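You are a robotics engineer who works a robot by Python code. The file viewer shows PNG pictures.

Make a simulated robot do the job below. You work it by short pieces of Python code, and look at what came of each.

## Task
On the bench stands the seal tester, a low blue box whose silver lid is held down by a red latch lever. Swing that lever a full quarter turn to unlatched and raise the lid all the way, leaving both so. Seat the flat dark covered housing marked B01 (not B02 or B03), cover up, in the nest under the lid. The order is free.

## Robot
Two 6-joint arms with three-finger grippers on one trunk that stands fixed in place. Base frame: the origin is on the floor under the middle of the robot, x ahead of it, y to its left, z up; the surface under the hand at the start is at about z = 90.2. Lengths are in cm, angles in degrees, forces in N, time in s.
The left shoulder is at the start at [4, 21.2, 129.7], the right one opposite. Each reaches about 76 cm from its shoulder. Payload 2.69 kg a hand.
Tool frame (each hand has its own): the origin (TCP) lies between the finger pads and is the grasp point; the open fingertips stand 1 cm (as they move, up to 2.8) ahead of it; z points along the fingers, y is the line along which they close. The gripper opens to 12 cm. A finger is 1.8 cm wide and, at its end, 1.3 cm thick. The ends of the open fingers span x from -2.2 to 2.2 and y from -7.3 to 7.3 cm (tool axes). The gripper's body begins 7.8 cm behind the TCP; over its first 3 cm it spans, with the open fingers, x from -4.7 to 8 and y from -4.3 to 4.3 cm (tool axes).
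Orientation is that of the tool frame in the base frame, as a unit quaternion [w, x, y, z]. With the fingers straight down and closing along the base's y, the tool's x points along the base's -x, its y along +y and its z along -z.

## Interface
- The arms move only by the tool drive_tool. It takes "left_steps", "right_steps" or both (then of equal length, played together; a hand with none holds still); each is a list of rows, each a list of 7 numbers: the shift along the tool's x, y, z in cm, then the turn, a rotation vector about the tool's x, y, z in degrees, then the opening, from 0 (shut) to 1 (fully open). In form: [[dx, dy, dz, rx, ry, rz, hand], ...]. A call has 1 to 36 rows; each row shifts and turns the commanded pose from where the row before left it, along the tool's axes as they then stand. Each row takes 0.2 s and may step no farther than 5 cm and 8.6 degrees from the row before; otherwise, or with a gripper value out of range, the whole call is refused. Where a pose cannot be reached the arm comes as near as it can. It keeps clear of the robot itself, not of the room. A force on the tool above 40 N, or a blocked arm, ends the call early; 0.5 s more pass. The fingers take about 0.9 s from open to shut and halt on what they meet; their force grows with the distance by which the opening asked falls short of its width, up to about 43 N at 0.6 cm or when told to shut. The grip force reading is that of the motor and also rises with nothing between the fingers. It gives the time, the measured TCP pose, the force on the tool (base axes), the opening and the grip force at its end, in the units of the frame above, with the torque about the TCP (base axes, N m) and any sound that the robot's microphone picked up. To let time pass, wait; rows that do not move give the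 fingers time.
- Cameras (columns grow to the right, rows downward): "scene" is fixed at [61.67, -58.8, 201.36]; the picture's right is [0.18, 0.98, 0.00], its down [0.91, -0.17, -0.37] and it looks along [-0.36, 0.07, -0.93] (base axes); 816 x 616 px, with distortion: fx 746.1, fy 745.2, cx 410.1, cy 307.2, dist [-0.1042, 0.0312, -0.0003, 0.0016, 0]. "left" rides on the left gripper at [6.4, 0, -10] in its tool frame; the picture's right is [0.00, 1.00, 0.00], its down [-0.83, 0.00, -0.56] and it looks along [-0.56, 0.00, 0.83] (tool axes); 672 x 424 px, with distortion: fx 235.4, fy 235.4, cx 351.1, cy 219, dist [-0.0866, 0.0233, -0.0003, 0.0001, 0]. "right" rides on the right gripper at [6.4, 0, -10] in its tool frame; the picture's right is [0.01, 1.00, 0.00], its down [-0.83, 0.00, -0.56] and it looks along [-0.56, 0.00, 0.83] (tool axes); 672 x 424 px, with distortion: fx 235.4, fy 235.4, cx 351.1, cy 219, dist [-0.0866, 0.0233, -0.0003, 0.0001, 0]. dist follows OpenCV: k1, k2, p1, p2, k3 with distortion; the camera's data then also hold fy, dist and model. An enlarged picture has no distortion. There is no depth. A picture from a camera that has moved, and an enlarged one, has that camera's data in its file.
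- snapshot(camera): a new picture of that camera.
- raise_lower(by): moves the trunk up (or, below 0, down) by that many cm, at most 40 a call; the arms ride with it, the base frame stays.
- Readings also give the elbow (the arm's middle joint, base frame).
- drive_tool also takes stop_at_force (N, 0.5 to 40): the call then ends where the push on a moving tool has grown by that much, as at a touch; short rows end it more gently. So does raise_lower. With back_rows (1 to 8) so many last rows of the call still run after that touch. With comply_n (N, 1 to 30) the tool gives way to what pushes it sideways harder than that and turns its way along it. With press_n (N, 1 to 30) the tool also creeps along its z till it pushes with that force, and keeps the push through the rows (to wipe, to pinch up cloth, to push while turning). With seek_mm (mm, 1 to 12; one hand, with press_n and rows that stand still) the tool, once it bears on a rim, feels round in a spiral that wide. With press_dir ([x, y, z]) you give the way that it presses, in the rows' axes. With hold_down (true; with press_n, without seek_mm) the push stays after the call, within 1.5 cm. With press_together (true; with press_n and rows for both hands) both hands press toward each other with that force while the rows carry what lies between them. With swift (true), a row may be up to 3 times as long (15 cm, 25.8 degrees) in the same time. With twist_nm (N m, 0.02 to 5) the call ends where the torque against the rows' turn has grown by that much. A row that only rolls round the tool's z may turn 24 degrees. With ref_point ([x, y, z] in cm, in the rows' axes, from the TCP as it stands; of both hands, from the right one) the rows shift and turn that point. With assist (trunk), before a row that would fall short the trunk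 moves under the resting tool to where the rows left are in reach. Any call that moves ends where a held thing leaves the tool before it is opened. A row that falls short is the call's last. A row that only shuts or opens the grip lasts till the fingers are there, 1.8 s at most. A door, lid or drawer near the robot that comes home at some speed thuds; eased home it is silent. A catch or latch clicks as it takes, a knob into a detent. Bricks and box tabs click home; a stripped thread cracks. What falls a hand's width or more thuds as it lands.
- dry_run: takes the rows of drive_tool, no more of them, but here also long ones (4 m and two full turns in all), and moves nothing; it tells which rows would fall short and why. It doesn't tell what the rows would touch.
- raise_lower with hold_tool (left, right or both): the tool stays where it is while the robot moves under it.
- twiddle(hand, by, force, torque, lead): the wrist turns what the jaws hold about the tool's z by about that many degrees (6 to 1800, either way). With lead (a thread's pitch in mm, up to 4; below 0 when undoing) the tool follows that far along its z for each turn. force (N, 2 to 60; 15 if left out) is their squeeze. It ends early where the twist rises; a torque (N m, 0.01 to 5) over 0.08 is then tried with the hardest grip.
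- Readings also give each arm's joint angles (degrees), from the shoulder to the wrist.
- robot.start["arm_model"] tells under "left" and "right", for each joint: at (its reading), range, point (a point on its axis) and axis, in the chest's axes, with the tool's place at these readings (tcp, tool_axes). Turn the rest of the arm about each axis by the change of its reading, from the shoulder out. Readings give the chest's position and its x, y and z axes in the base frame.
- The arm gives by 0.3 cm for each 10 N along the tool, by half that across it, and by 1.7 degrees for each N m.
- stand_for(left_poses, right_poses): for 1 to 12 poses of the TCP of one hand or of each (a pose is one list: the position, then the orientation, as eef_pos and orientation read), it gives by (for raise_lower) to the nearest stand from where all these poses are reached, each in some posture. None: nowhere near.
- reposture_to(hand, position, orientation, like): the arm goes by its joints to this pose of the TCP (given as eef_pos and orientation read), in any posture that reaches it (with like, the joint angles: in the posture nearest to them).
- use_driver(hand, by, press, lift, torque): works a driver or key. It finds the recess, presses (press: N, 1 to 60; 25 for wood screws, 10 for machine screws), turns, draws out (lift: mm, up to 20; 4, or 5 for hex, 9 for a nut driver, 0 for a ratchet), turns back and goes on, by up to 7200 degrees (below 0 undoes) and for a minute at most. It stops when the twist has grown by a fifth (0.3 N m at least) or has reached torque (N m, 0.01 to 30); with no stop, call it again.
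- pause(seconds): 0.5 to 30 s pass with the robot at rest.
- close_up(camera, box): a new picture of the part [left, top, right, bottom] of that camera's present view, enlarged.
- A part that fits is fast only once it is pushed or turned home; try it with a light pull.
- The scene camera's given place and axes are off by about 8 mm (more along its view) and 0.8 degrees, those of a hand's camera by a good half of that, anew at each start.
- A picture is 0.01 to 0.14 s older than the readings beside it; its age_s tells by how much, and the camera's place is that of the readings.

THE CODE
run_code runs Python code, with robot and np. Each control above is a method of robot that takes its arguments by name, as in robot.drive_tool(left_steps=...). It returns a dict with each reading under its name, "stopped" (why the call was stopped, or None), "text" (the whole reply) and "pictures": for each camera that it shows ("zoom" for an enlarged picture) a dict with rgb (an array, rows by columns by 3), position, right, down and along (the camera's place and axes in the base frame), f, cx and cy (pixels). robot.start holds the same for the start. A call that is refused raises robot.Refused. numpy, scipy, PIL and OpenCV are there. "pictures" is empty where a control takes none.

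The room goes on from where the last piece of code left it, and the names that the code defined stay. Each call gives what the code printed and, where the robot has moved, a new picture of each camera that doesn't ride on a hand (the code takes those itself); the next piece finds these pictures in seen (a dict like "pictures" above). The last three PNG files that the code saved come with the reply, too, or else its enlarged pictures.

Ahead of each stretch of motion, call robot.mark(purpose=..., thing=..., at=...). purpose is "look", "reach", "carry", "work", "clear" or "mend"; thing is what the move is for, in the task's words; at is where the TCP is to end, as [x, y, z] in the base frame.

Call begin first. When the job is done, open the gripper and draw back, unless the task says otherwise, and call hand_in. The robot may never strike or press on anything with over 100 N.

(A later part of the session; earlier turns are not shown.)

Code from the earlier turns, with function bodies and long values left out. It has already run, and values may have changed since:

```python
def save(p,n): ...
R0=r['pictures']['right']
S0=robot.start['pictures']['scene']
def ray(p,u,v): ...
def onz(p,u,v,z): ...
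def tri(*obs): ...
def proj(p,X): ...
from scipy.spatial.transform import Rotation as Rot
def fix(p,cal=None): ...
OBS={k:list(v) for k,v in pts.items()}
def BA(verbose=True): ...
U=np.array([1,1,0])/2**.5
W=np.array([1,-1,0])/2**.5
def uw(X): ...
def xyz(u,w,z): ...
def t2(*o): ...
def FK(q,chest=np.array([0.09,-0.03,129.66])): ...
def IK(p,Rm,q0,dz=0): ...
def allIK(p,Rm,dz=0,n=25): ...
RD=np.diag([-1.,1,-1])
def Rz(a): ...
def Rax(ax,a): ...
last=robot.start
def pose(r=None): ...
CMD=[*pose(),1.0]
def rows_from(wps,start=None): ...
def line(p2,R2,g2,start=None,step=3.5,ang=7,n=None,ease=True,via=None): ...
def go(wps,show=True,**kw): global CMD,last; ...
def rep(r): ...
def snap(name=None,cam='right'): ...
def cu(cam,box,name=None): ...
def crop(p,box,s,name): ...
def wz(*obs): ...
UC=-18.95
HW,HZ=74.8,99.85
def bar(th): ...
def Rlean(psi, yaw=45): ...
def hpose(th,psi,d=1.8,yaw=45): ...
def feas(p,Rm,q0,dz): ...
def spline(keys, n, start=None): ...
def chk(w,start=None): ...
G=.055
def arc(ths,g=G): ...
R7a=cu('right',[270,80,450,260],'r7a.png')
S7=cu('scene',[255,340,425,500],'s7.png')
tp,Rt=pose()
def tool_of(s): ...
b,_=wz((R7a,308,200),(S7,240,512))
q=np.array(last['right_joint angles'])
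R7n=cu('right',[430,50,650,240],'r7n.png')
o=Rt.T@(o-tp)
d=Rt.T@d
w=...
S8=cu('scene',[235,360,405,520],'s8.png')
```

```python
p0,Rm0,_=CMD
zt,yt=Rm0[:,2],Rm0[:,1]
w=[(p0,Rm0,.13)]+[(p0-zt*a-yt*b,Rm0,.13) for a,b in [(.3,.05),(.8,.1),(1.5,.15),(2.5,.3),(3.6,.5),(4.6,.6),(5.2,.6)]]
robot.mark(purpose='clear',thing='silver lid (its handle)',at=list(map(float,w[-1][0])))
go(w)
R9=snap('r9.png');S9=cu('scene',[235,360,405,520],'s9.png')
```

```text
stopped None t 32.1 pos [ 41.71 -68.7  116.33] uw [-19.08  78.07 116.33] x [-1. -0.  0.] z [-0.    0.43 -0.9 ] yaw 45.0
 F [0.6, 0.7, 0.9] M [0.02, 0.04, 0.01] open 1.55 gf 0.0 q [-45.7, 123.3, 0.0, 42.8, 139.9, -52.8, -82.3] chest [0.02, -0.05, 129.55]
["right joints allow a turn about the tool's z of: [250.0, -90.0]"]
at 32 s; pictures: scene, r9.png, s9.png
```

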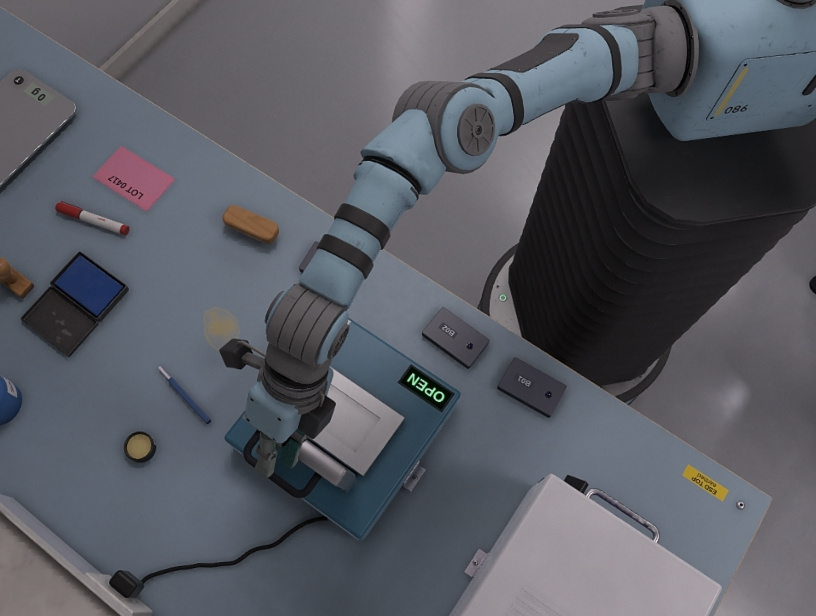

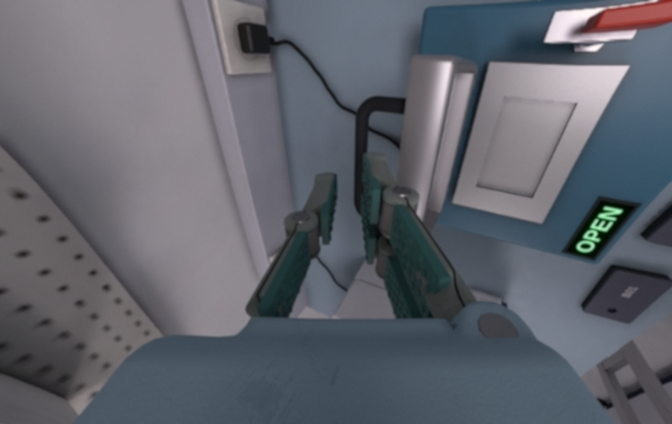

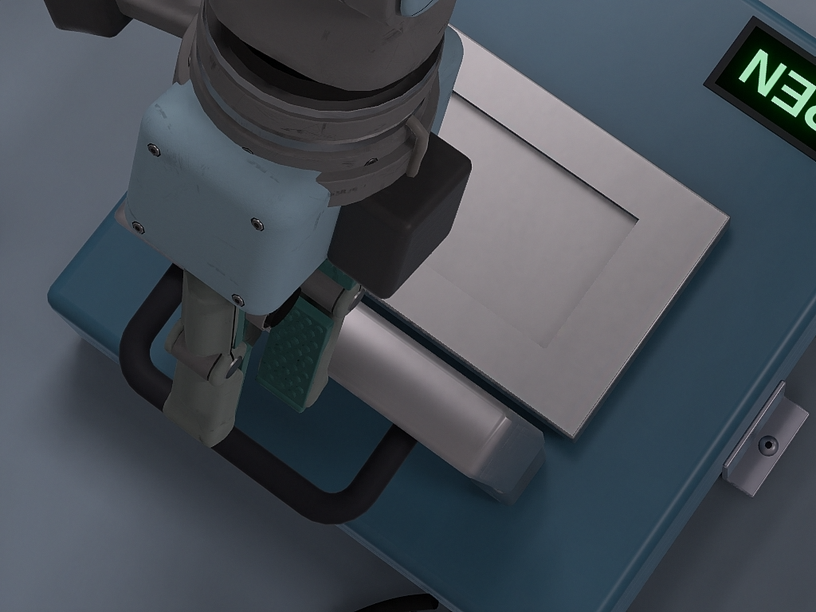

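```python
p0,Rm0,g=CMD
w=[(xyz(UC,a,b),Rm0,g) for a,b in [(77.2,116.6),(75.5,116.7),(73.5,116.4),(71.8,115.5),(70.8,114.1),(70.6,112.8),(70.8,112.1)]]
robot.mark(purpose='reach',thing='silver lid',at=list(map(float,w[-1][0])))
go(w)
w=[(xyz(UC,a,112.05-max(0,a-73)**2*.035),Rm0,g) for a in np.arange(71.05,77.6,.22)]
robot.mark(purpose='work',thing='silver lid',at=list(map(float,xyz(UC,74,112))))
go(w,stop_at_force=6)
R10=snap('r10.png');S10=cu('scene',[235,360,405,520],'s10.png')
```

```text
stopped None t 34.0 pos [ 36.73 -63.67 112.23] uw [-19.05  70.99 112.23] x [-1.  0.  0.] z [-0.    0.43 -0.9 ] yaw 45.1
 F [0.5, -0.2, 0.4] M [0.01, 0.02, -0.01] open 1.55 gf 0.0 q [9.4, 86.9, 0.0, 81.2, 70.3, -78.0, -53.4] chest [0.0, -0.05, 129.58]
["right joints allow a turn about the tool's z of: [220.0, -120.0]"]
stopped stopped in row 22 (right hand): the force on the tool changed by as much as was asked; the commanded pose now lies on the row's line, as far along as the tool got t 39.0 pos [ 39.6  -66.61 112.03] uw [-19.1   75.1  112.03] x [-1.  0.  0.] z [-0.    0.43 -0.9 ] yaw 45.1
 F [-2.9, 1.7, 1.6] M [0.01, -0.01, 0.02] open 1.65 gf 0.8 q [42.3, 65.1, 0.0, 63.0, 41.4, -92.7, -74.6] chest [-0.16, 0.05, 129.69]
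["right joints allow a turn about the tool's z of: [240.0, -90.0]", "stopped in row 22 (right hand): the force on the tool changed by as much as was asked; the commanded pose now lies on the row's line, as far along as the tool got"]
at 39 s; pictures: scene, r10.png, s10.png
```

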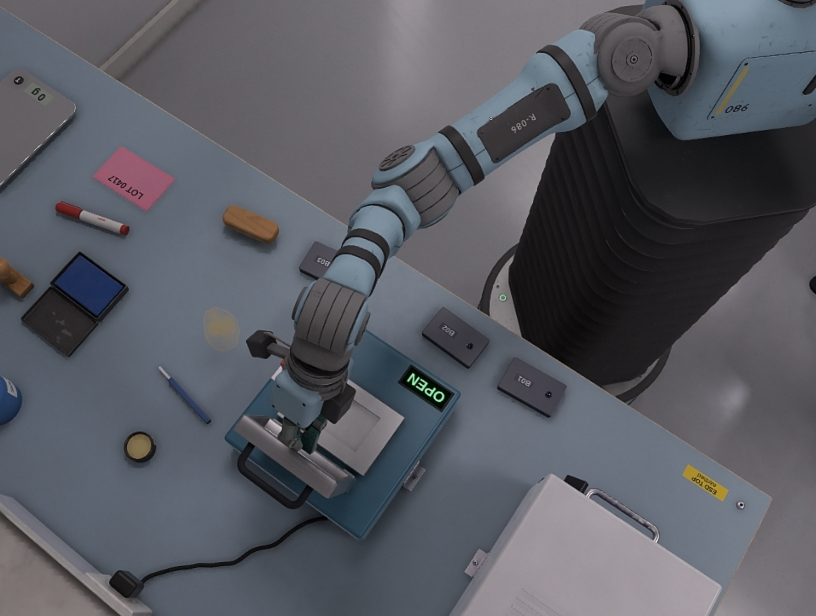

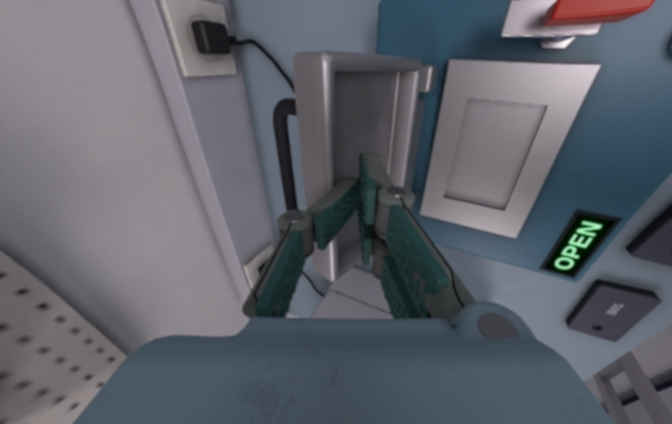

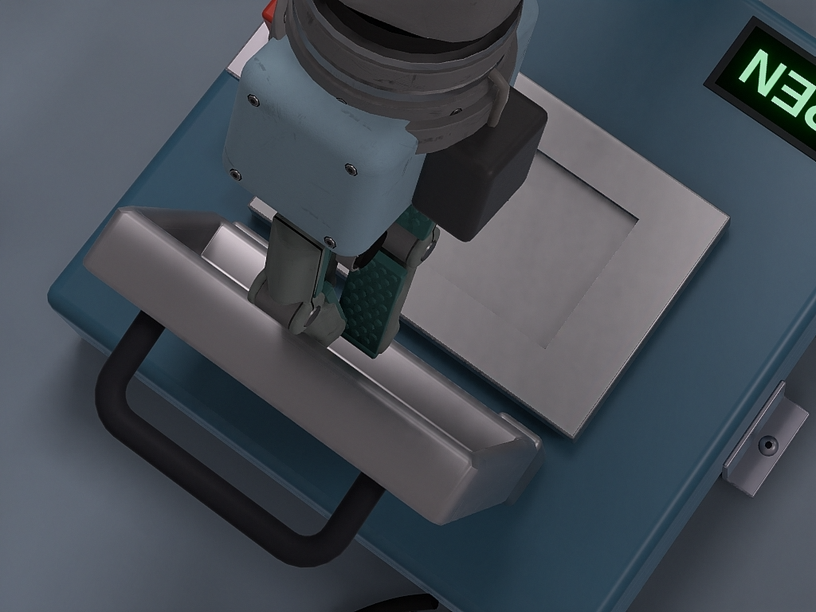

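```python
def lidpt(th,u,a,n):
    t=np.radians(th);return xyz(u,HW-a*np.cos(t)+n*np.sin(t),HZ+a*np.sin(t)+n*np.cos(t))
def ang_from(p,u,v):
    o,d=ray(fix(p),u,v);o=uw(o)[1:];d=uw(d)[1:];n=np.array([-d[1],d[0]])
    ths=np.arange(70,130,.1);e=[abs(n@(uw(bar(t))[1:]-o)) for t in ths];return ths[np.argmin(e)]
def barcol(p,u,v0,v1):
    g=np.asarray(p['rgb']).astype(float)[v0:v1,u];m=(g[:,2]<48)&(g[:,2]-g[:,0]<14);idx=np.where(m)[0];return v0+(idx.min()+idx.max())/2,idx.max()-idx.min()
for nm,p,u,v0,v1 in [('S7',S7,235,480,560),('S8',S8,275,470,540),('S9',S9,275,450,540),('S10',S10,200,440,540)]:
    v,wd=barcol(p,u,v0,v1);print(nm,v,wd,ang_from(p,u,v))
print('R10',ang_from(R10,284,160),'R9',ang_from(R9,361,150))
R10n=cu('right',[410,45,620,250],'r10n.png');R10b=cu('right',[555,270,665,350],'r10b.png')
for th,u in [(105,-26.1)]:
    for a,n in [(11.8,1.05),(11.8,-1.5)]: print(proj(fix(R10),lidpt(th,u,a,n)))
```

```text
S7 502.5 45 86.39999999999907
S8 485.5 31 98.1999999999984
S9 475.5 39 96.79999999999848
S10 481.5 39 105.69999999999797
R10 106.29999999999794 R9 96.79999999999848
[285.53  58.92]
[321.57  57.49]
at 39 s; pictures: r10n.png, r10b.png
```

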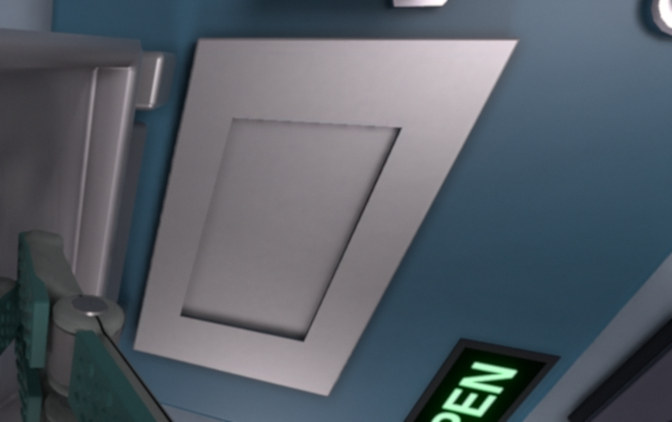

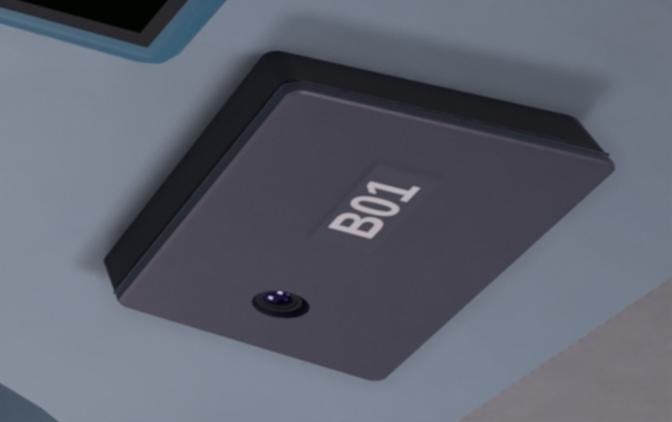

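```python
p0,Rm0,g=CMD
robot.mark(purpose='work',thing='silver lid',at=list(map(float,p0+W*.4)))
go([(p0+W*a,Rm0,g) for a in (.15,.3,.4)],stop_at_force=8)
S11=cu('scene',[235,360,405,520],'s11.png')
v,wd=barcol(S11,200,440,540);print(v,wd,ang_from(S11,200,v))
```

```text
stopped stopped in row 3 (right hand): the force on the tool changed by as much as was asked; the commanded pose now lies on the row's line, as far along as the tool got t 40.4 pos [ 39.62 -66.63 112.03] uw [-19.1   75.13 112.03] x [-1.  0.  0.] z [-0.    0.43 -0.9 ] yaw 45.0
 F [-4.1, 3.0, 1.2] M [0.06, 0.02, 0.01] open 1.66 gf 0.9 q [43.2, 64.6, 0.0, 62.2, 40.7, -93.0, -75.3] chest [-0.2, 0.07, 129.69]
["right joints allow a turn about the tool's z of: [240.0, -90.0]", "stopped in row 3 (right hand): the force on the tool changed by as much as was asked; the commanded pose now lies on the row's line, as far along as the tool got"]
481.5 39 105.69999999999797
at 40 s; pictures: scene, s11.png
```

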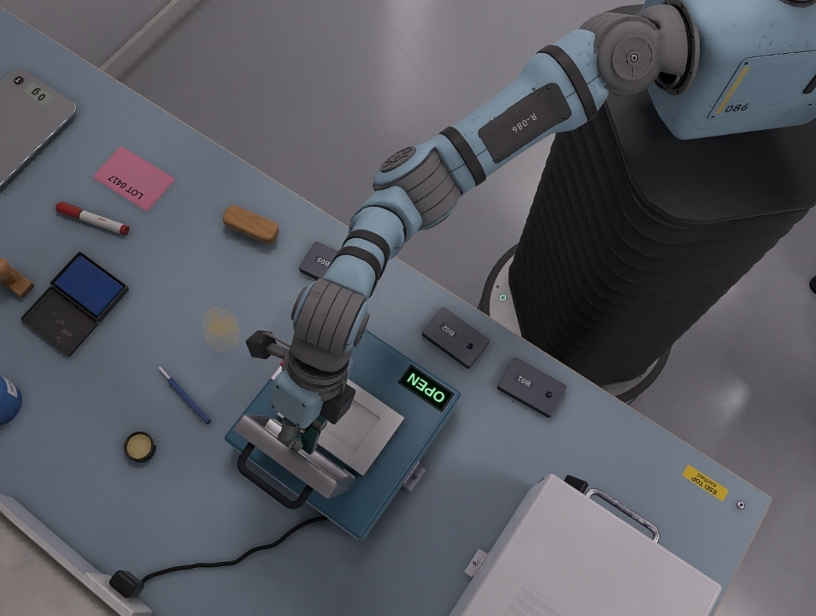

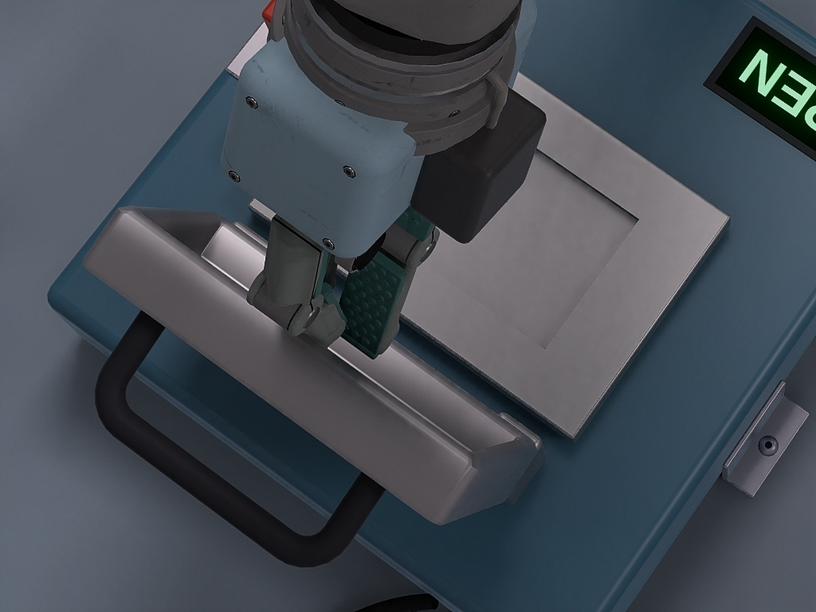

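```python
OBS['pkRL']=[(R10n,233,118),(R7n,229,113)];OBS['pkFL']=[(R10n,402,127),(R7n,422,121)]
OBS['pkFR']=[(R10n,304,341),(R7n,300,356),(S10,639,219)];OBS['pkRR']=[(R10n,181,316),(R7n,160,331),(S10,546,347)]
OBS['nestRL'].append((R10n,197,39));OBS['nestFL']+=[(R10n,518,40),(R7n,558,23)];OBS['nestFR']+=[(R10n,329,396),(R7n,326,414),(S10,729,217)];OBS['nestRR']=[(R10n,134,349),(S10,574,438)]
OBS['b1lens'].append((R10b,280,302));OBS['b1a'].append((R10b,619,161));OBS['b1b'].append((R10b,382,384));OBS['b1c'].append((R10b,116,302));OBS['b1d'].append((R10b,290,87))
P=BA(False)
for k in ['pkRL','pkFL','pkFR','pkRR','nestFL','nestFR','nestRL','nestRR','b1lens','b1a','b1b','b1c','b1d','hx2','hx4']: print(k,uw(P[k]),[round(float(np.linalg.norm(proj(fix(p),P[k])-[u,v])),1) for p,u,v in OBS[k]])
o,d=ray(fix(R10b),268,47);s=((P['b1d']-o)[:2]@d[:2])/(d[:2]@d[:2]);print('bottom',uw(o+s*d))
for nm,q0,dz in (('B',np.array([10,30,0,100,30,-105,-45.]),7),('A',np.array([-35,140,0,115,120,-35,-20.]),-12)):
    for (u,w) in [(.9,46.5),(-2,49.5),(-5,52.5),(-10,58),(-15,63.5),(UC,67.8)]:
        s=[]
        for z in (93.3,96,99,102,105,108):
            ok,q=feas(xyz(u,w,z),Rz(47)@RD,q0,dz);s.append((z,int(ok),int(q[0]),int(q[1]),int(q[5])))
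        print(nm,u,w,s)
```

```text
{'scene': array([ 0.6 , -1.02,  1.77,  0.2 ,  0.89, -0.23]), 'right': array([ 0.27,  0.16, -0.55, -0.38,  0.04, -0.17]), 'left': array([-0.14,  0.29,  0.4 , -0.34,  0.16, -0.37])} 24.928345051343932
pkRL [-23.78  70.72  98.88] [0.6, 0.5]
pkFL [-23.74  65.02  98.7 ] [1.3, 1.1]
pkFR [-14.27  64.89  98.09] [1.2, 1.3, 0.3]
pkRR [-14.3   70.69  98.1 ] [1.0, 0.9, 0.1]
nestFL [-26.37  62.85  98.03] [1.5, 0.8, 1.7, 0.9, 3.3]
nestFR [-11.59  62.91  98.04] [1.6, 1.9, 0.4, 1.2, 3.3, 0.7]
nestRL [-26.43  72.74  98.13] [1.1, 2.0, 1.8, 1.9]
nestRR [-11.55  72.77  98.06] [0.5, 0.3]
b1lens [ 3.44 46.33 91.4 ] [0.5, 0.8, 0.3]
b1a [-3.95 44.05 91.31] [0.7, 0.8, 0.2]
b1b [ 5.1  43.46 91.47] [1.0, 0.1, 0.9]
b1c [ 5.51 48.94 91.37] [0.1, 0.5, 0.4]
b1d [-3.54 49.52 91.3 ] [0.2, 2.6, 1.1]
hx2 [-28.57  67.16  97.39] [0.5, 2.3, 2.7]
hx4 [-28.57  64.37  97.37] [0.3, 2.4, 2.0]
bottom [-3.54 49.53 89.93]
B 0.9 46.5 [(93.3, 1, 6, 24, -107), (96, 1, 8, 25, -112), (99, 0, 8, 30, -114), (102, 0, 8, 36, -114), (105, 0, 10, 41, -114), (108, 0, 12, 47, -114)]
B -2 49.5 [(93.3, 1, 6, 31, -103), (96, 1, 7, 34, -107), (99, 1, 9, 36, -112), (102, 0, 11, 40, -114), (105, 0, 12, 45, -114), (108, 0, 13, 51, -114)]
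B -5 52.5 [(93.3, 1, 6, 38, -98), (96, 1, 7, 41, -101), (99, 1, 8, 44, -105), (102, 1, 10, 47, -109), (105, 1, 13, 50, -113), (108, 0, 15, 54, -114)]
B -10 58 [(93.3, 1, 10, 45, -90), (96, 1, 10, 48, -94), (99, 1, 11, 51, -97), (102, 1, 12, 55, -101), (105, 1, 13, 58, -104), (108, 1, 16, 61, -108)]
B -15 63.5 [(93.3, 1, 22, 47, -84), (96, 1, 21, 50, -89), (99, 1, 20, 53, -93), (102, 1, 20, 56, -97), (105, 1, 22, 59, -101), (108, 1, 24, 61, -105)]
B -18.95 67.8 [(93.3, 0, 46, 47, -70), (96, 0, 50, 48, -74), (99, 1, 40, 51, -86), (102, 1, 38, 54, -92), (105, 1, 38, 56, -98), (108, 1, 40, 58, -102)]
A 0.9 46.5 [(93.3, 1, -37, 145, -30), (96, 1, -32, 145, -35), (99, 1, -26, 145, -40), (102, 1, -21, 146, -45), (105, 0, -16, 146, -50), (108, 0, -12, 146, -56)]
A -2 49.5 [(93.3, 1, -35, 134, -39), (96, 1, -29, 134, -44), (99, 1, -24, 135, -49), (102, 1, -19, 136, -54), (105, 1, -15, 138, -58), (108, 1, -12, 140, -62)]
A -5 52.5 [(93.3, 1, -32, 125, -48), (96, 1, -26, 125, -53), (99, 1, -21, 125, -58), (102, 1, -17, 127, -62), (105, 1, -13, 129, -66), (108, 1, -10, 132, -69)]
A -10 58 [(93.3, 1, -31, 116, -56), (96, 1, -25, 116, -62), (99, 1, -20, 116, -67), (102, 1, -16, 118, -71), (105, 1, -13, 121, -75), (108, 1, -12, 124, -78)]
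A -15 63.5 [(93.3, 1, -38, 116, -59), (96, 1, -33, 116, -64), (99, 1, -28, 116, -69), (102, 1, -24, 118, -74), (105, 1, -22, 120, -78), (108, 1, -20, 123, -82)]
A -18.95 67.8 [(93.3, 1, -54, 120, -63), (96, 1, -48, 120, -67), (99, 1, -44, 120, -71), (102, 1, -40, 121, -76), (105, 1, -38, 123, -81), (108, 1, -38, 125, -86)]
at 40 s; pictures: none, as the robot has not moved
```

```python
p0,Rm0,g=CMD
wa=spline([(2,xyz(-18.7,73,111.9),Rlean(65.5),g),(5,xyz(-16.8,69,111),Rlean(71),.3)],6)
b1=xyz(.78,46.5,0);YB=48.7
wb=spline([(3,xyz(-12,62,107.5),Rlean(80,46),.5),(7,xyz(-5,53,102.5),Rlean(87.5,48),.68),(9,xyz(-1.6,49,99),Rlean(89.5,YB),.68),(11.5,b1+[0,0,96],Rz(YB)@RD,.68)],13,start=wa[-1])
chk(wa+wb)
q=np.array(last['right_joint angles'])
for ww,dz in ((wa,0),(wa[-1:],3.5),(wa[-1:]+wb,7)):
    for p,Rm,_ in ww:
        q,e=IK(p,Rm,q,dz);print(dz,uw(p),q,round(e,2),FK(q,np.array([.09,0,129.66+dz]))[2][3])
print(robot.dry_run(right_steps=rows_from(wa+wb))['text'])
def quat(Rm): x,y,z,w=Rot.from_matrix(Rm).as_quat();return [float(w),float(x),float(y),float(z)]
print(robot.stand_for(right_poses=[list(map(float,b1+[0,0,z]))+quat(Rz(YB)@RD) for z in (93,96)]+[list(map(float,xyz(UC,67.8,100.5)))+quat(Rz(45)@RD)])['text'])
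```

```text
19 max step 2.98 3.0
0 [-19.   74.3 112. ] [ 38.53  67.31   0.    66.73  45.25 -93.18 -71.5 ] 0.0 [ 13.28 -48.24 122.56]
0 [-18.8   73.39 111.93] [ 34.76  69.36   0.    70.19  48.84 -93.19 -68.22] 0.0 [ 12.23 -48.63 122.77]
0 [-18.52  72.4  111.83] [ 31.05  71.45   0.    73.52  52.39 -93.1  -64.89] 0.0 [ 11.25 -48.98 123.12]
0 [-18.08  71.34 111.63] [ 28.36  72.87   0.    76.32  55.15 -93.68 -62.01] 0.0 [ 10.61 -49.21 123.4 ]
0 [-17.5   70.21 111.34] [ 26.74  73.5    0.    78.69  57.12 -95.1  -59.59] 0.0 [ 10.29 -49.3  123.49]
0 [-16.8  69.  111. ] [ 25.99  73.44   0.    80.79  58.48 -97.25 -57.49] 0.0 [ 10.22 -49.29 123.38]
3.5 [-16.8  69.  111. ] [ 18.42  73.71   0.    80.92  60.03 -90.1  -55.57] 0.0 [  9.29 -49.33 126.25]
7 [-16.8  69.  111. ] [ 13.8   71.77   0.    79.98  58.84 -84.9  -55.19] 0.0 [  8.95 -49.04 128.43]
7 [-15.43  66.91 109.99] [ 12.28  70.88   0.    83.87  59.7  -87.71 -51.83] 0.0 [  8.82 -48.89 127.88]
7 [-14.02  64.84 108.96] [ 11.3   69.33   0.    87.54  59.95 -90.59 -48.74] 0.0 [  8.81 -48.62 127.07]
7 [-12.57  62.8  107.92] [ 10.64  67.2    0.    91.11  59.6  -93.47 -45.81] 0.0 [  8.89 -48.22 126.02]
7 [-11.09  60.76 106.86] [ 10.2   64.48   0.    94.61  58.64 -96.39 -43.05] 0.0 [  9.03 -47.65 124.74]
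7 [ -9.55  58.73 105.82] [ 10.14  61.1    0.    97.87  57.1  -99.61 -40.69] 0.0 [  9.29 -46.86 123.22]
7 [ -7.98  56.71 104.77] [  10.26   57.1     0.    100.82   54.97 -102.96  -38.79] 0.0 [  9.63 -45.81 121.5 ]
7 [ -6.41  54.74 103.64] [  10.36   52.56    0.    103.36   52.19 -106.21  -37.42] 0.0 [ 10.   -44.47 119.65]
7 [ -4.87  52.84 102.38] [  10.29   47.6     0.    105.39   48.68 -109.08  -36.67] 0.0 [ 10.33 -42.84 117.72]
7 [ -3.25  50.89 100.81] [   9.94   41.82    0.    106.79   44.   -111.46  -36.85] 0.0 [ 10.57 -40.74 115.64]
7 [-1.8  49.22 99.23] [   9.41   36.34    0.    107.37   38.99 -112.87  -37.78] 0.0 [ 10.67 -38.57 113.83]
7 [-0.74 48.06 97.99] [   8.89   32.21    0.    107.44   34.8  -113.32  -38.75] 0.0 [ 10.64 -36.82 112.6 ]
7 [ 0.15 47.11 96.9 ] [   8.42   28.73    0.    107.17   31.13 -113.3   -39.82] 0.0 [ 10.58 -35.29 111.65]
7 [ 0.78 46.5  96.  ] [   8.06   26.22    0.    106.55   28.33 -112.82  -40.84] 0.0 [ 10.51 -34.15 111.02]
right hand would fall short: row 14, 15, 16, 18 (row 14: joint 5 at its end (1 is at the shoulder); short by 1.0 cm and 1.0 degrees; the last pose is in reach with the trunk moved by -5.0 cm; with assist the robot looks for a place from which the rows are in reach)
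by: -10.0
at 40 s; pictures: scene
```

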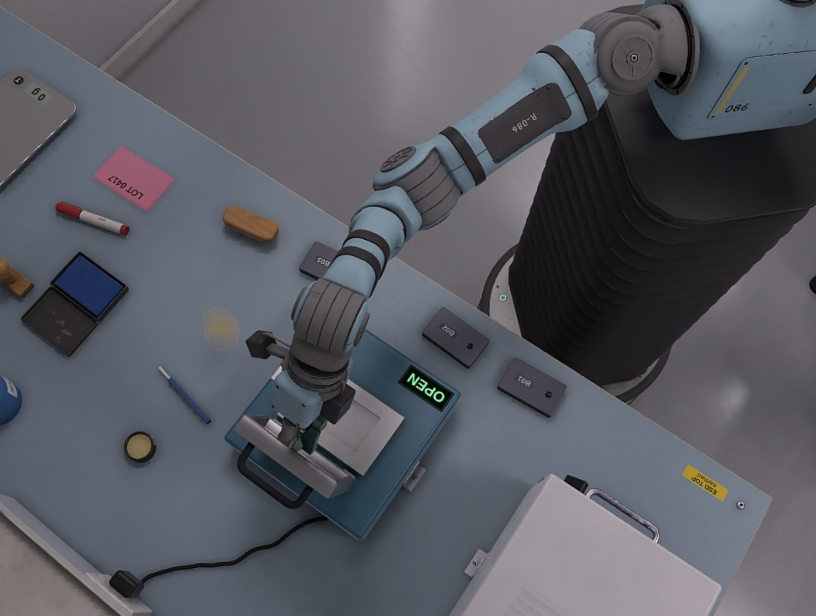

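```python
robot.mark(purpose='clear',thing='silver lid',at=list(map(float,wa[-1][0])))
go(wa)
robot.mark(purpose='reach',thing='covered housing B01',at=list(map(float,b1+[0,0,93.2])))
last=robot.raise_lower(by=7.2,hold_tool='right');rep(last);print(last['trunk travel left (down, up)'])
print(robot.dry_run(right_steps=rows_from(wb+[(b1+[0,0,93],Rz(YB)@RD,.68)]))['text'])
R12=snap('r12.png');S12=cu('scene',[235,360,405,520],'s12.png')
v,wd=barcol(S12,200,440,540);print(v,wd,ang_from(S12,200,v))
```

```text
stopped None t 42.1 pos [ 37.1  -60.94 110.97] uw [-16.86  69.32 110.97] x [-1. -0. -0.] z [ 0.    0.33 -0.94] yaw 44.8
 F [-0.3, 0.0, 0.3] M [0.02, 0.03, 0.01] open 3.53 gf 0.1 q [25.7, 73.5, 0.0, 80.5, 58.4, -96.2, -57.4] chest [0.07, 0.05, 129.71]
["right joints allow a turn about the tool's z of: [230.0, -110.0]"]
stopped None t 43.9 pos [ 37.   -60.9  110.73] uw [-16.9   69.23 110.73] x [-1.   -0.   -0.01] z [ 0.01  0.33 -0.94] yaw 44.9
 F [-0.3, 0.5, -0.4] M [0.02, -0.02, 0.03] open 3.53 gf 0.1 q [13.6, 71.3, 0.0, 79.3, 58.5, -83.8, -55.5] chest [-0.04, -0.07, 136.89]
[-49.6, 0.2]
every row is in reach
481.5 39 105.59999999999798
at 44 s; pictures: scene, r12.png, s12.png
```

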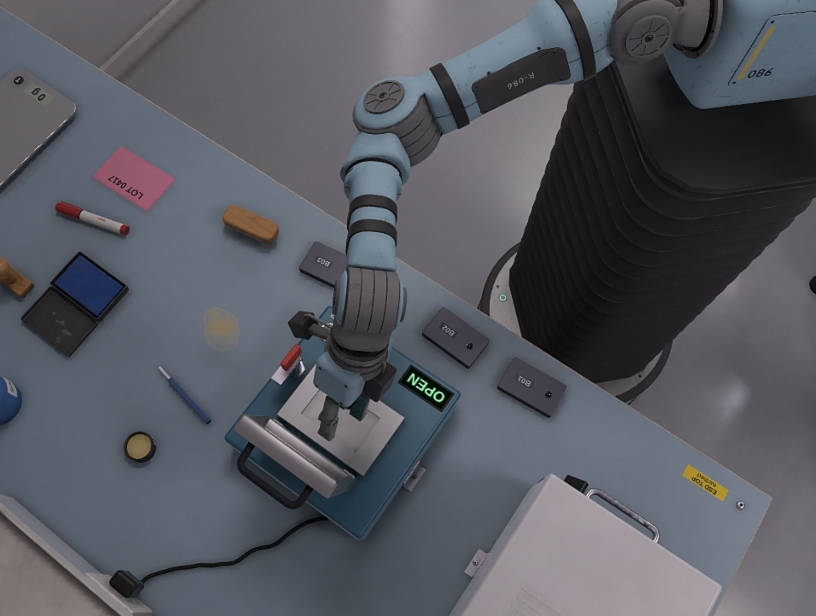

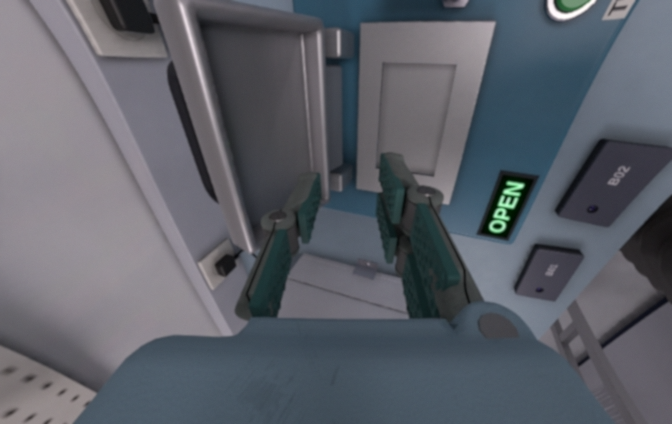

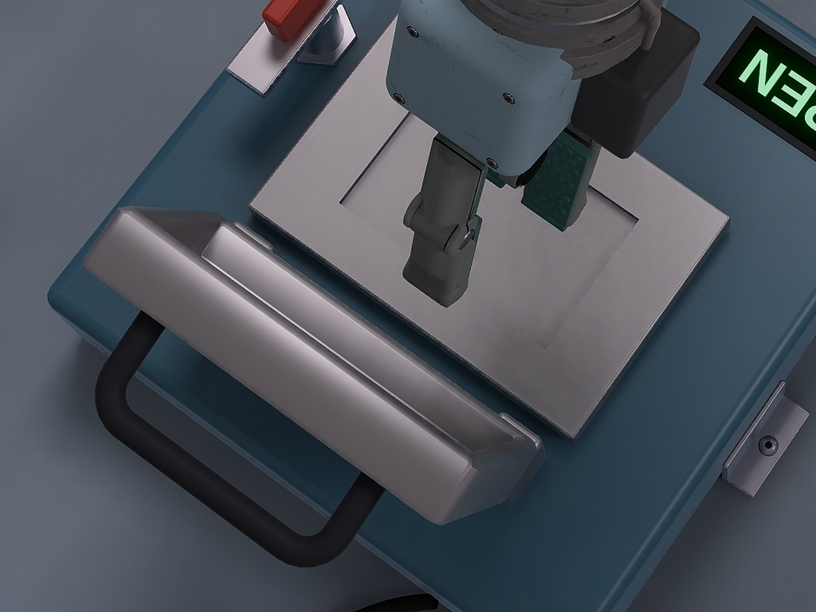

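```python
R12n=cu('right',[340,10,510,215],'r12n.png')
CMD=[*pose(),.3] if 'commanded pose' in last['text'] else CMD
print(last['text'][-300:])
go(wb)
R13=snap('r13.png');R13a=cu('right',[260,90,440,260],'r13a.png')
```

```text
t_opening: 3.53
right_gripper_force: 0.1
right_joint angles: [13.6, 71.3, 0.0, 79.3, 58.5, -83.8, -55.5]
right_elbow: [8.76, -49.18, 128.59]
trunk travel left (down, up): [-49.6, 0.2]
chest position: [-0.04, -0.07, 136.89]
chest axes: [[1.0, 0.0, -0.0002], [0.0, 1.0, 0.0003], [0.0002, -0.0003, 1.0]]
stopped None t 47.1 pos [ 33.56 -32.74  95.85] uw [ 0.58 46.88 95.85] x [-1.    0.06 -0.  ] z [ 0.    0.01 -1.  ] yaw 48.6
 F [-0.5, 0.4, -0.2] M [0.03, 0.0, 0.02] open 8.04 gf 0.0 q [7.9, 26.2, 0.0, 105.6, 27.7, -111.5, -41.4] chest [-0.03, -0.03, 136.87]
["right joints allow a turn about the tool's z of: [210.0, -130.0]"]
at 47 s; pictures: scene, r12n.png, r13.png, r13a.png
```

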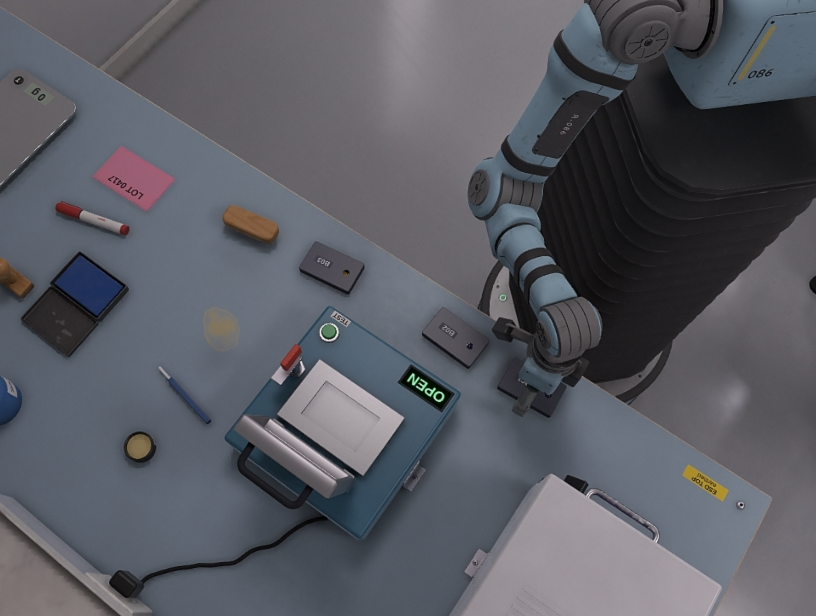

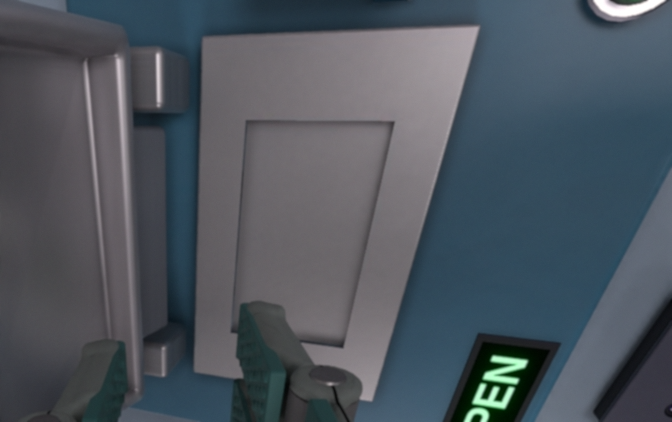

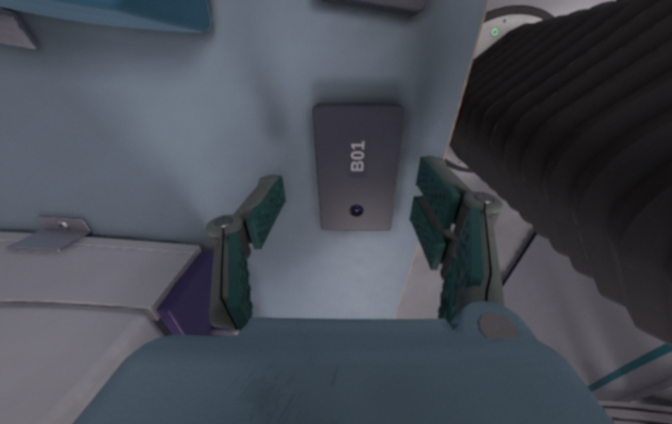

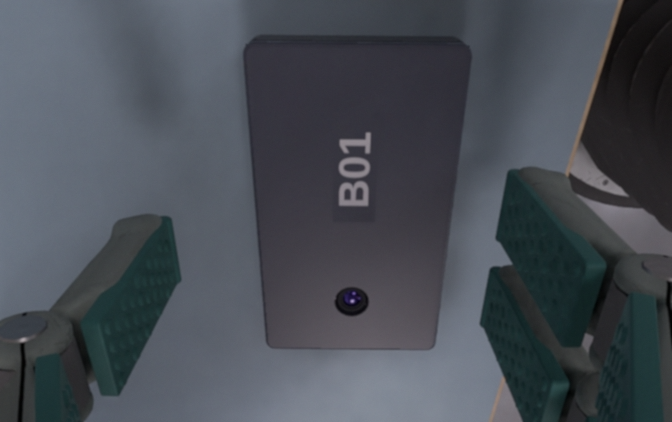

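```python
S13=cu('scene',[265,350,415,480],'s13.png')
OBS['pkRL']+=[(R12n,246,121),(S12,340,203)];OBS['pkFL'].append((R12n,395,121));OBS['pkFR'].append((R12n,343,348));OBS['pkRR'].append((R12n,230,333))
OBS['nestRL']+=[(R12n,202,37),(S12,250,205)];OBS['nestFL'].append((R12n,479,25));OBS['nestFR'].append((R12n,373,401));OBS['nestRR'].append((R12n,193,372))
OBS['b1lens'].append((R13a,352,301));OBS['b1a'].append((R13a,472,44));OBS['b1b'].append((R13a,435,349));OBS['b1c'].append((R13a,267,348));OBS['b1d'].append((R13a,244,42))
P=BA(False)
for k in ['pkRL','pkFL','pkFR','pkRR','nestFL','nestFR','nestRL','nestRR','b1lens','b1a','b1b','b1c','b1d']: print(k,uw(P[k]),[round(float(np.linalg.norm(proj(fix(p),P[k])-[u,v])),1) for p,u,v in OBS[k]])
bc=np.mean([P[k] for k in ('b1a','b1b','b1c','b1d')],0);e=P['b1b']-P['b1a']+P['b1c']-P['b1d'];print('B01',uw(bc),np.degrees(np.arctan2(e[1],e[0])))
nc=np.mean([P[k] for k in ('pkRL','pkFL','pkFR','pkRR')],0);e=P['nestFR']-P['nestFL']+P['nestRR']-P['nestRL'];print('nest',uw(nc),np.degrees(np.arctan2(e[1],e[0])))
tp,Rt=pose()
for (u,v),y in [((171,217),-4.02),((181,280),-4.02),((510,171),4.02),((497,238),4.02),((481,324),4.02)]:
    o,d=ray(fix(R13a),u,v);o=Rt.T@(o-tp);d=Rt.T@d;print((u,v),o+d*(y-o[1])/d[1])
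```

```text
{'scene': array([ 0.58, -0.61,  1.46,  0.47,  0.88, -0.51]), 'right': array([ 0.11,  0.3 , -0.62, -0.08,  0.4 , -0.34]), 'left': array([-0.07,  0.15,  0.38, -0.22,  0.22, -0.27])} 37.95219890671808
pkRL [-23.75  70.7   98.04] [1.7, 3.4, 3.6, 0.9]
pkFL [-23.78  64.88  98.47] [2.4, 1.2, 3.5]
pkFR [-14.28  64.83  98.08] [1.4, 2.3, 0.6, 1.6]
pkRR [-14.28  70.67  98.08] [1.0, 2.1, 0.6, 2.4]
nestFL [-26.45  62.84  98.12] [2.3, 0.7, 3.6, 2.2, 5.5, 3.0]
nestFR [-11.59  62.83  98.09] [0.3, 2.4, 0.4, 0.4, 3.2, 1.2, 1.1]
nestRL [-26.4   72.76  98.18] [1.6, 1.6, 2.3, 4.3, 1.1, 1.5]
nestRR [-11.51  72.75  98.06] [1.5, 0.8, 1.2]
b1lens [ 3.4  46.06 91.28] [0.9, 0.9, 0.9, 2.7]
b1a [-4.05 43.8  91.25] [0.5, 2.7, 0.1, 2.7]
b1b [ 5.05 43.17 91.34] [0.7, 1.1, 0.2, 2.5]
b1c [ 5.48 48.67 91.23] [0.5, 1.3, 0.7, 1.7]
b1d [-3.62 49.29 91.16] [0.9, 2.3, 2.2, 1.9]
B01 [ 0.71 46.23 91.24] 48.92017678450782
nest [-19.02  67.77  98.17] 45.04089471327438
(171, 217) [ 0.5  -4.02  3.06]
(181, 280) [-1.35 -4.02  3.05]
(510, 171) [2.31 4.02 1.61]
(497, 238) [0.68 4.02 1.65]
(481, 324) [-1.77  4.02  1.65]
at 47 s; pictures: s13.png
```

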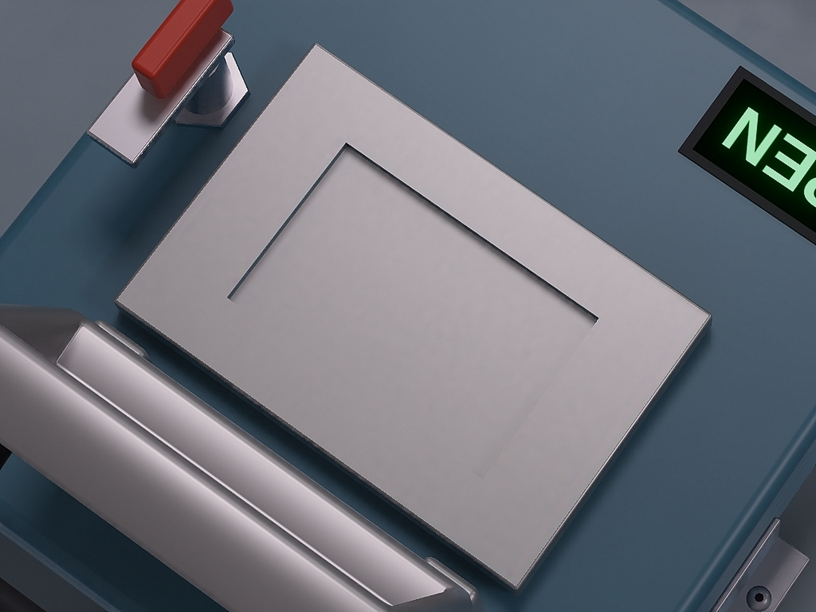

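```python
YB=48.8;Rb=Rz(YB)@RD
gp=xyz(.85,46.2,93.45)
robot.mark(purpose='reach',thing='covered housing B01',at=list(map(float,gp)))
go([(gp+[0,0,1.7],Rb,.66),(gp+[0,0,.7],Rb,.62),(gp+[0,0,.15],Rb,.58),(gp,Rb,.58)],stop_at_force=8)
R14a=cu('right',[250,90,450,270],'r14a.png')
```

```text
stopped None t 48.6 pos [ 33.41 -32.22  93.26] uw [ 0.84 46.41 93.26] x [-1.    0.06  0.  ] z [-0.    0.01 -1.  ] yaw 48.6
 F [-0.3, 0.5, -0.2] M [-0.01, -0.01, -0.02] open 6.9 gf 0.0 q [6.5, 23.9, 0.0, 102.0, 24.6, -107.2, -43.7] chest [-0.04, -0.05, 136.87]
["right joints allow a turn about the tool's z of: [210.0, -120.0]"]
at 49 s; pictures: scene, r14a.png
```

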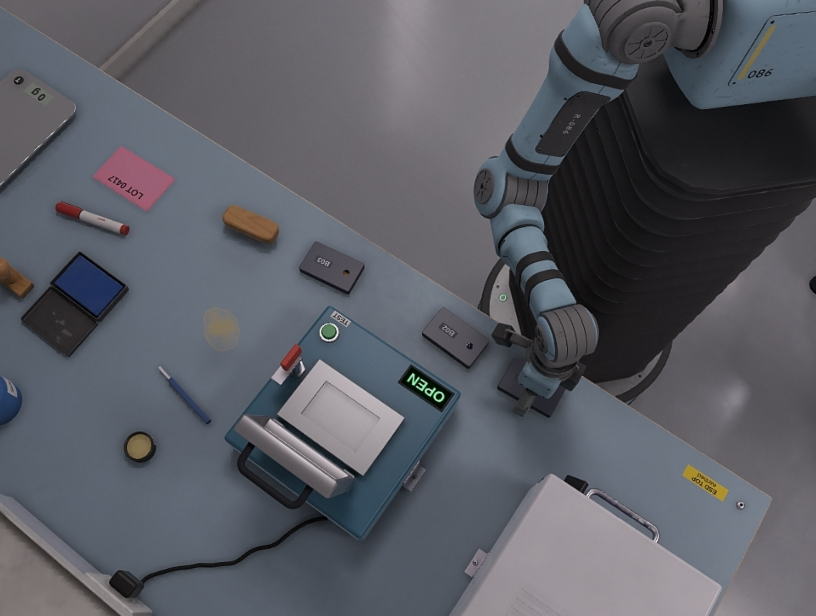

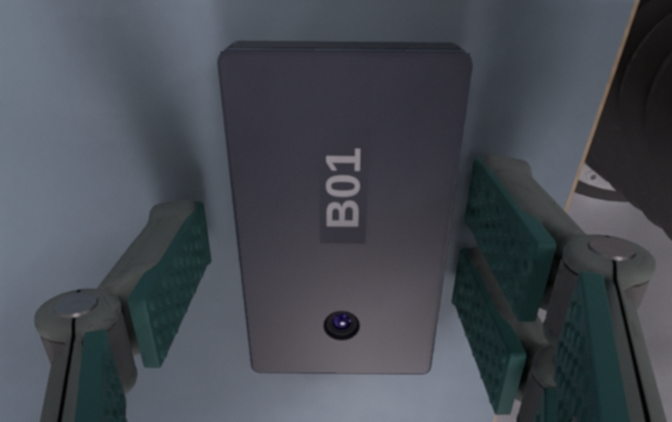

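```python
gp=gp-W*.15
GH=5.0/12
go([(gp,Rb,.5),(gp,Rb,GH)])
R15a=cu('right',[250,90,450,270],'r15a.png');tpG,RtG=pose()
robot.mark(purpose='carry',thing='covered housing B01',at=list(map(float,xyz(-19,67.8,100.8))))
go([(gp+[0,0,.5],Rb,GH),(gp+[0,0,1.4],Rb,GH),(gp+[0,0,2.5]+(W-U)*.3,Rb,GH)])
R16a=cu('right',[250,90,450,270],'r16a.png');S16=cu('scene',[480,340,600,430],'s16.png')
```

```text
stopped None t 49.8 pos [ 33.41 -32.09  93.19] uw [ 0.93 46.32 93.19] x [-1.    0.06  0.  ] z [-0.    0.01 -1.  ] yaw 48.6
 F [-0.2, 0.8, 0.7] M [-0.02, -0.02, -0.04] open 5.6 gf 41.9 q [6.4, 23.7, 0.0, 102.2, 24.5, -107.2, -43.6] chest [-0.06, -0.04, 136.87]
["right joints allow a turn about the tool's z of: [210.0, -120.0]"]
stopped None t 50.8 pos [ 33.41 -32.57  95.82] uw [ 0.59 46.65 95.82] x [-1.    0.06 -0.  ] z [ 0.  0. -1.] yaw 48.7
 F [0.4, -0.4, -0.9] M [0.0, 0.03, -0.02] open 5.6 gf 42.1 q [7.5, 26.4, 0.0, 106.0, 28.1, -111.5, -41.1] chest [-0.04, -0.06, 136.87]
["right joints allow a turn about the tool's z of: [210.0, -130.0]"]
at 51 s; pictures: scene, r15a.png, r16a.png, s16.png
```

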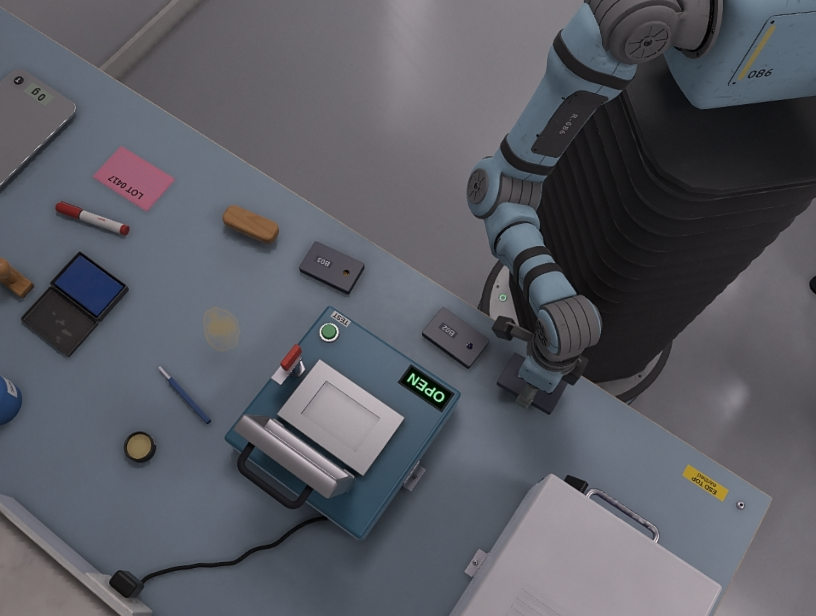

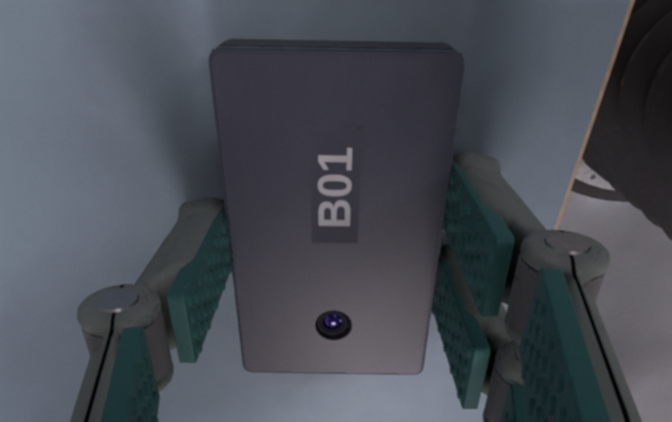

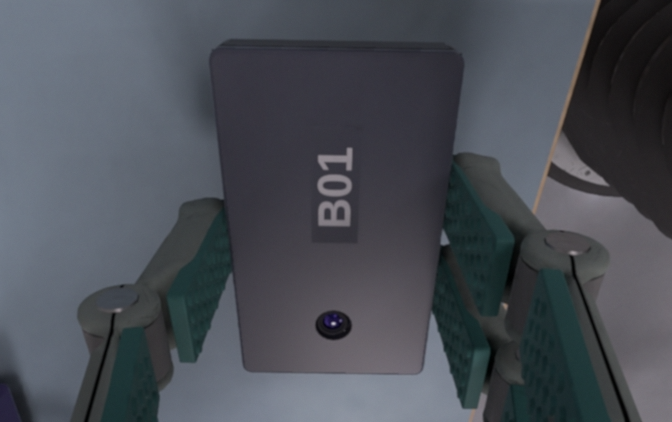

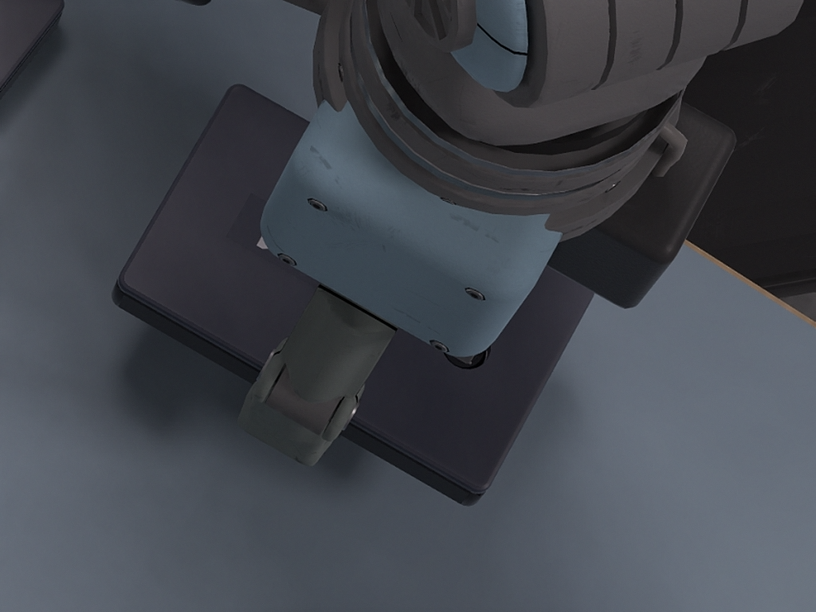

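```python
print('case corner',t2((S0,552,475),(R13,156,312)),t2((S0,552,475),(R0,372,204)))
tp,Rt=pose()
def intool(p,u,v,z,tp,Rt):
    o,d=ray(fix(p),u,v);o=Rt.T@(o-tp);d=Rt.T@d;return o+d*(z-o[2])/d[2]
HC=np.array([intool(R16a,u,v,1.92,tp,Rt) for u,v in [(209,49),(464,53),(423,375),(243,371)]]);print(HC,HC.mean(0))
Rn=Rz(45)@RD
hov=xyz(-19.0,67.77,102.5)-Rn@np.r_[HC.mean(0)[:2],0]
wc=spline([(2.5,xyz(0,50,99.3),Rb,GH),(4.5,xyz(-1.6,53.3,102.2),Rz(48)@RD,GH),(7,xyz(-6,58.3,103.7),Rz(47)@RD,GH),(10.5,xyz(-14,64.6,103.8),Rz(45.5)@RD,GH),(13,hov+[0,0,.4]+U*.7-W*.5,Rn,GH),(14.5,hov,Rn,GH)],16)
chk(wc);q=np.array(last['right_joint angles'])
for p,Rm,_ in wc:
    q,e=IK(p,Rm,q,7.2);print(uw(p),q,round(e,2))
print(robot.dry_run(right_steps=rows_from(wc+[(hov-[0,0,2],Rn,GH)]))['text'])
```

```text
case corner (array([ 9.04, 58.47, 97.9 ]), [0.83, 0.83]) (array([  8.87,  60.09, 106.21]), [0.17, 0.17])
[[ 4.68 -2.65  1.92]
 [ 4.66  2.81  1.92]
 [-4.47  2.84  1.92]
 [-4.37 -2.73  1.92]] [0.12 0.07 1.92]
16 max step 2.81 0.45
[ 0.46 47.61 97.13] [   9.68   28.35    0.    105.62   30.64 -113.31  -40.79] 0.0
[ 0.23 48.95 98.35] [  12.     30.45    0.    104.25   32.92 -114.17  -40.93] 0.0
[-0.09 50.34 99.62] [  14.41   32.63    0.    102.62   35.16 -114.91  -41.31] 0.0
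[ -0.72  51.79 101.08] [  16.36   35.78    0.    101.18   38.5  -115.    -41.16] 0.11
[ -1.63  53.36 102.23] [  18.39   38.56    0.     98.75   40.86 -115.    -41.94] 0.05
[ -2.96  55.12 102.98] [  19.93   41.63    0.     95.25   43.06 -113.82  -43.81] 0.0
[ -4.68  57.   103.53] [  20.94   45.09    0.     91.09   45.4  -111.72  -46.42] 0.0
[ -6.51  58.78 103.71] [  21.73   47.94    0.     86.32   46.93 -109.26  -49.77] 0.0
[ -8.58  60.55 103.76] [  22.59   50.52    0.     80.86   48.05 -106.63  -53.81] 0.0
[-10.79  62.28 103.78] [  23.9    52.69    0.     74.7    48.58 -104.17  -58.53] 0.0
[-12.91  63.83 103.8 ] [  25.86   54.16    0.     68.19   48.25 -102.09  -63.6 ] 0.0
[-14.74  65.11 103.76] [  28.32   54.95    0.     61.77   47.09 -100.33  -68.56] 0.0
[-16.53  66.27 103.43] [ 31.45  55.18   0.    54.39  45.02 -98.1  -74.02] 0.0
[-17.89  67.15 103.01] [ 34.88  54.96   0.    47.34  42.46 -95.84 -78.9 ] 0.0
[-18.57  67.61 102.73] [ 37.33  54.64   0.    42.85  40.55 -94.32 -81.83] 0.0
[-18.88  67.84 102.5 ] [ 38.8   54.35   0.    40.19  39.37 -93.31 -83.44] 0.0
every row is in reach
at 51 s; pictures: scene
```

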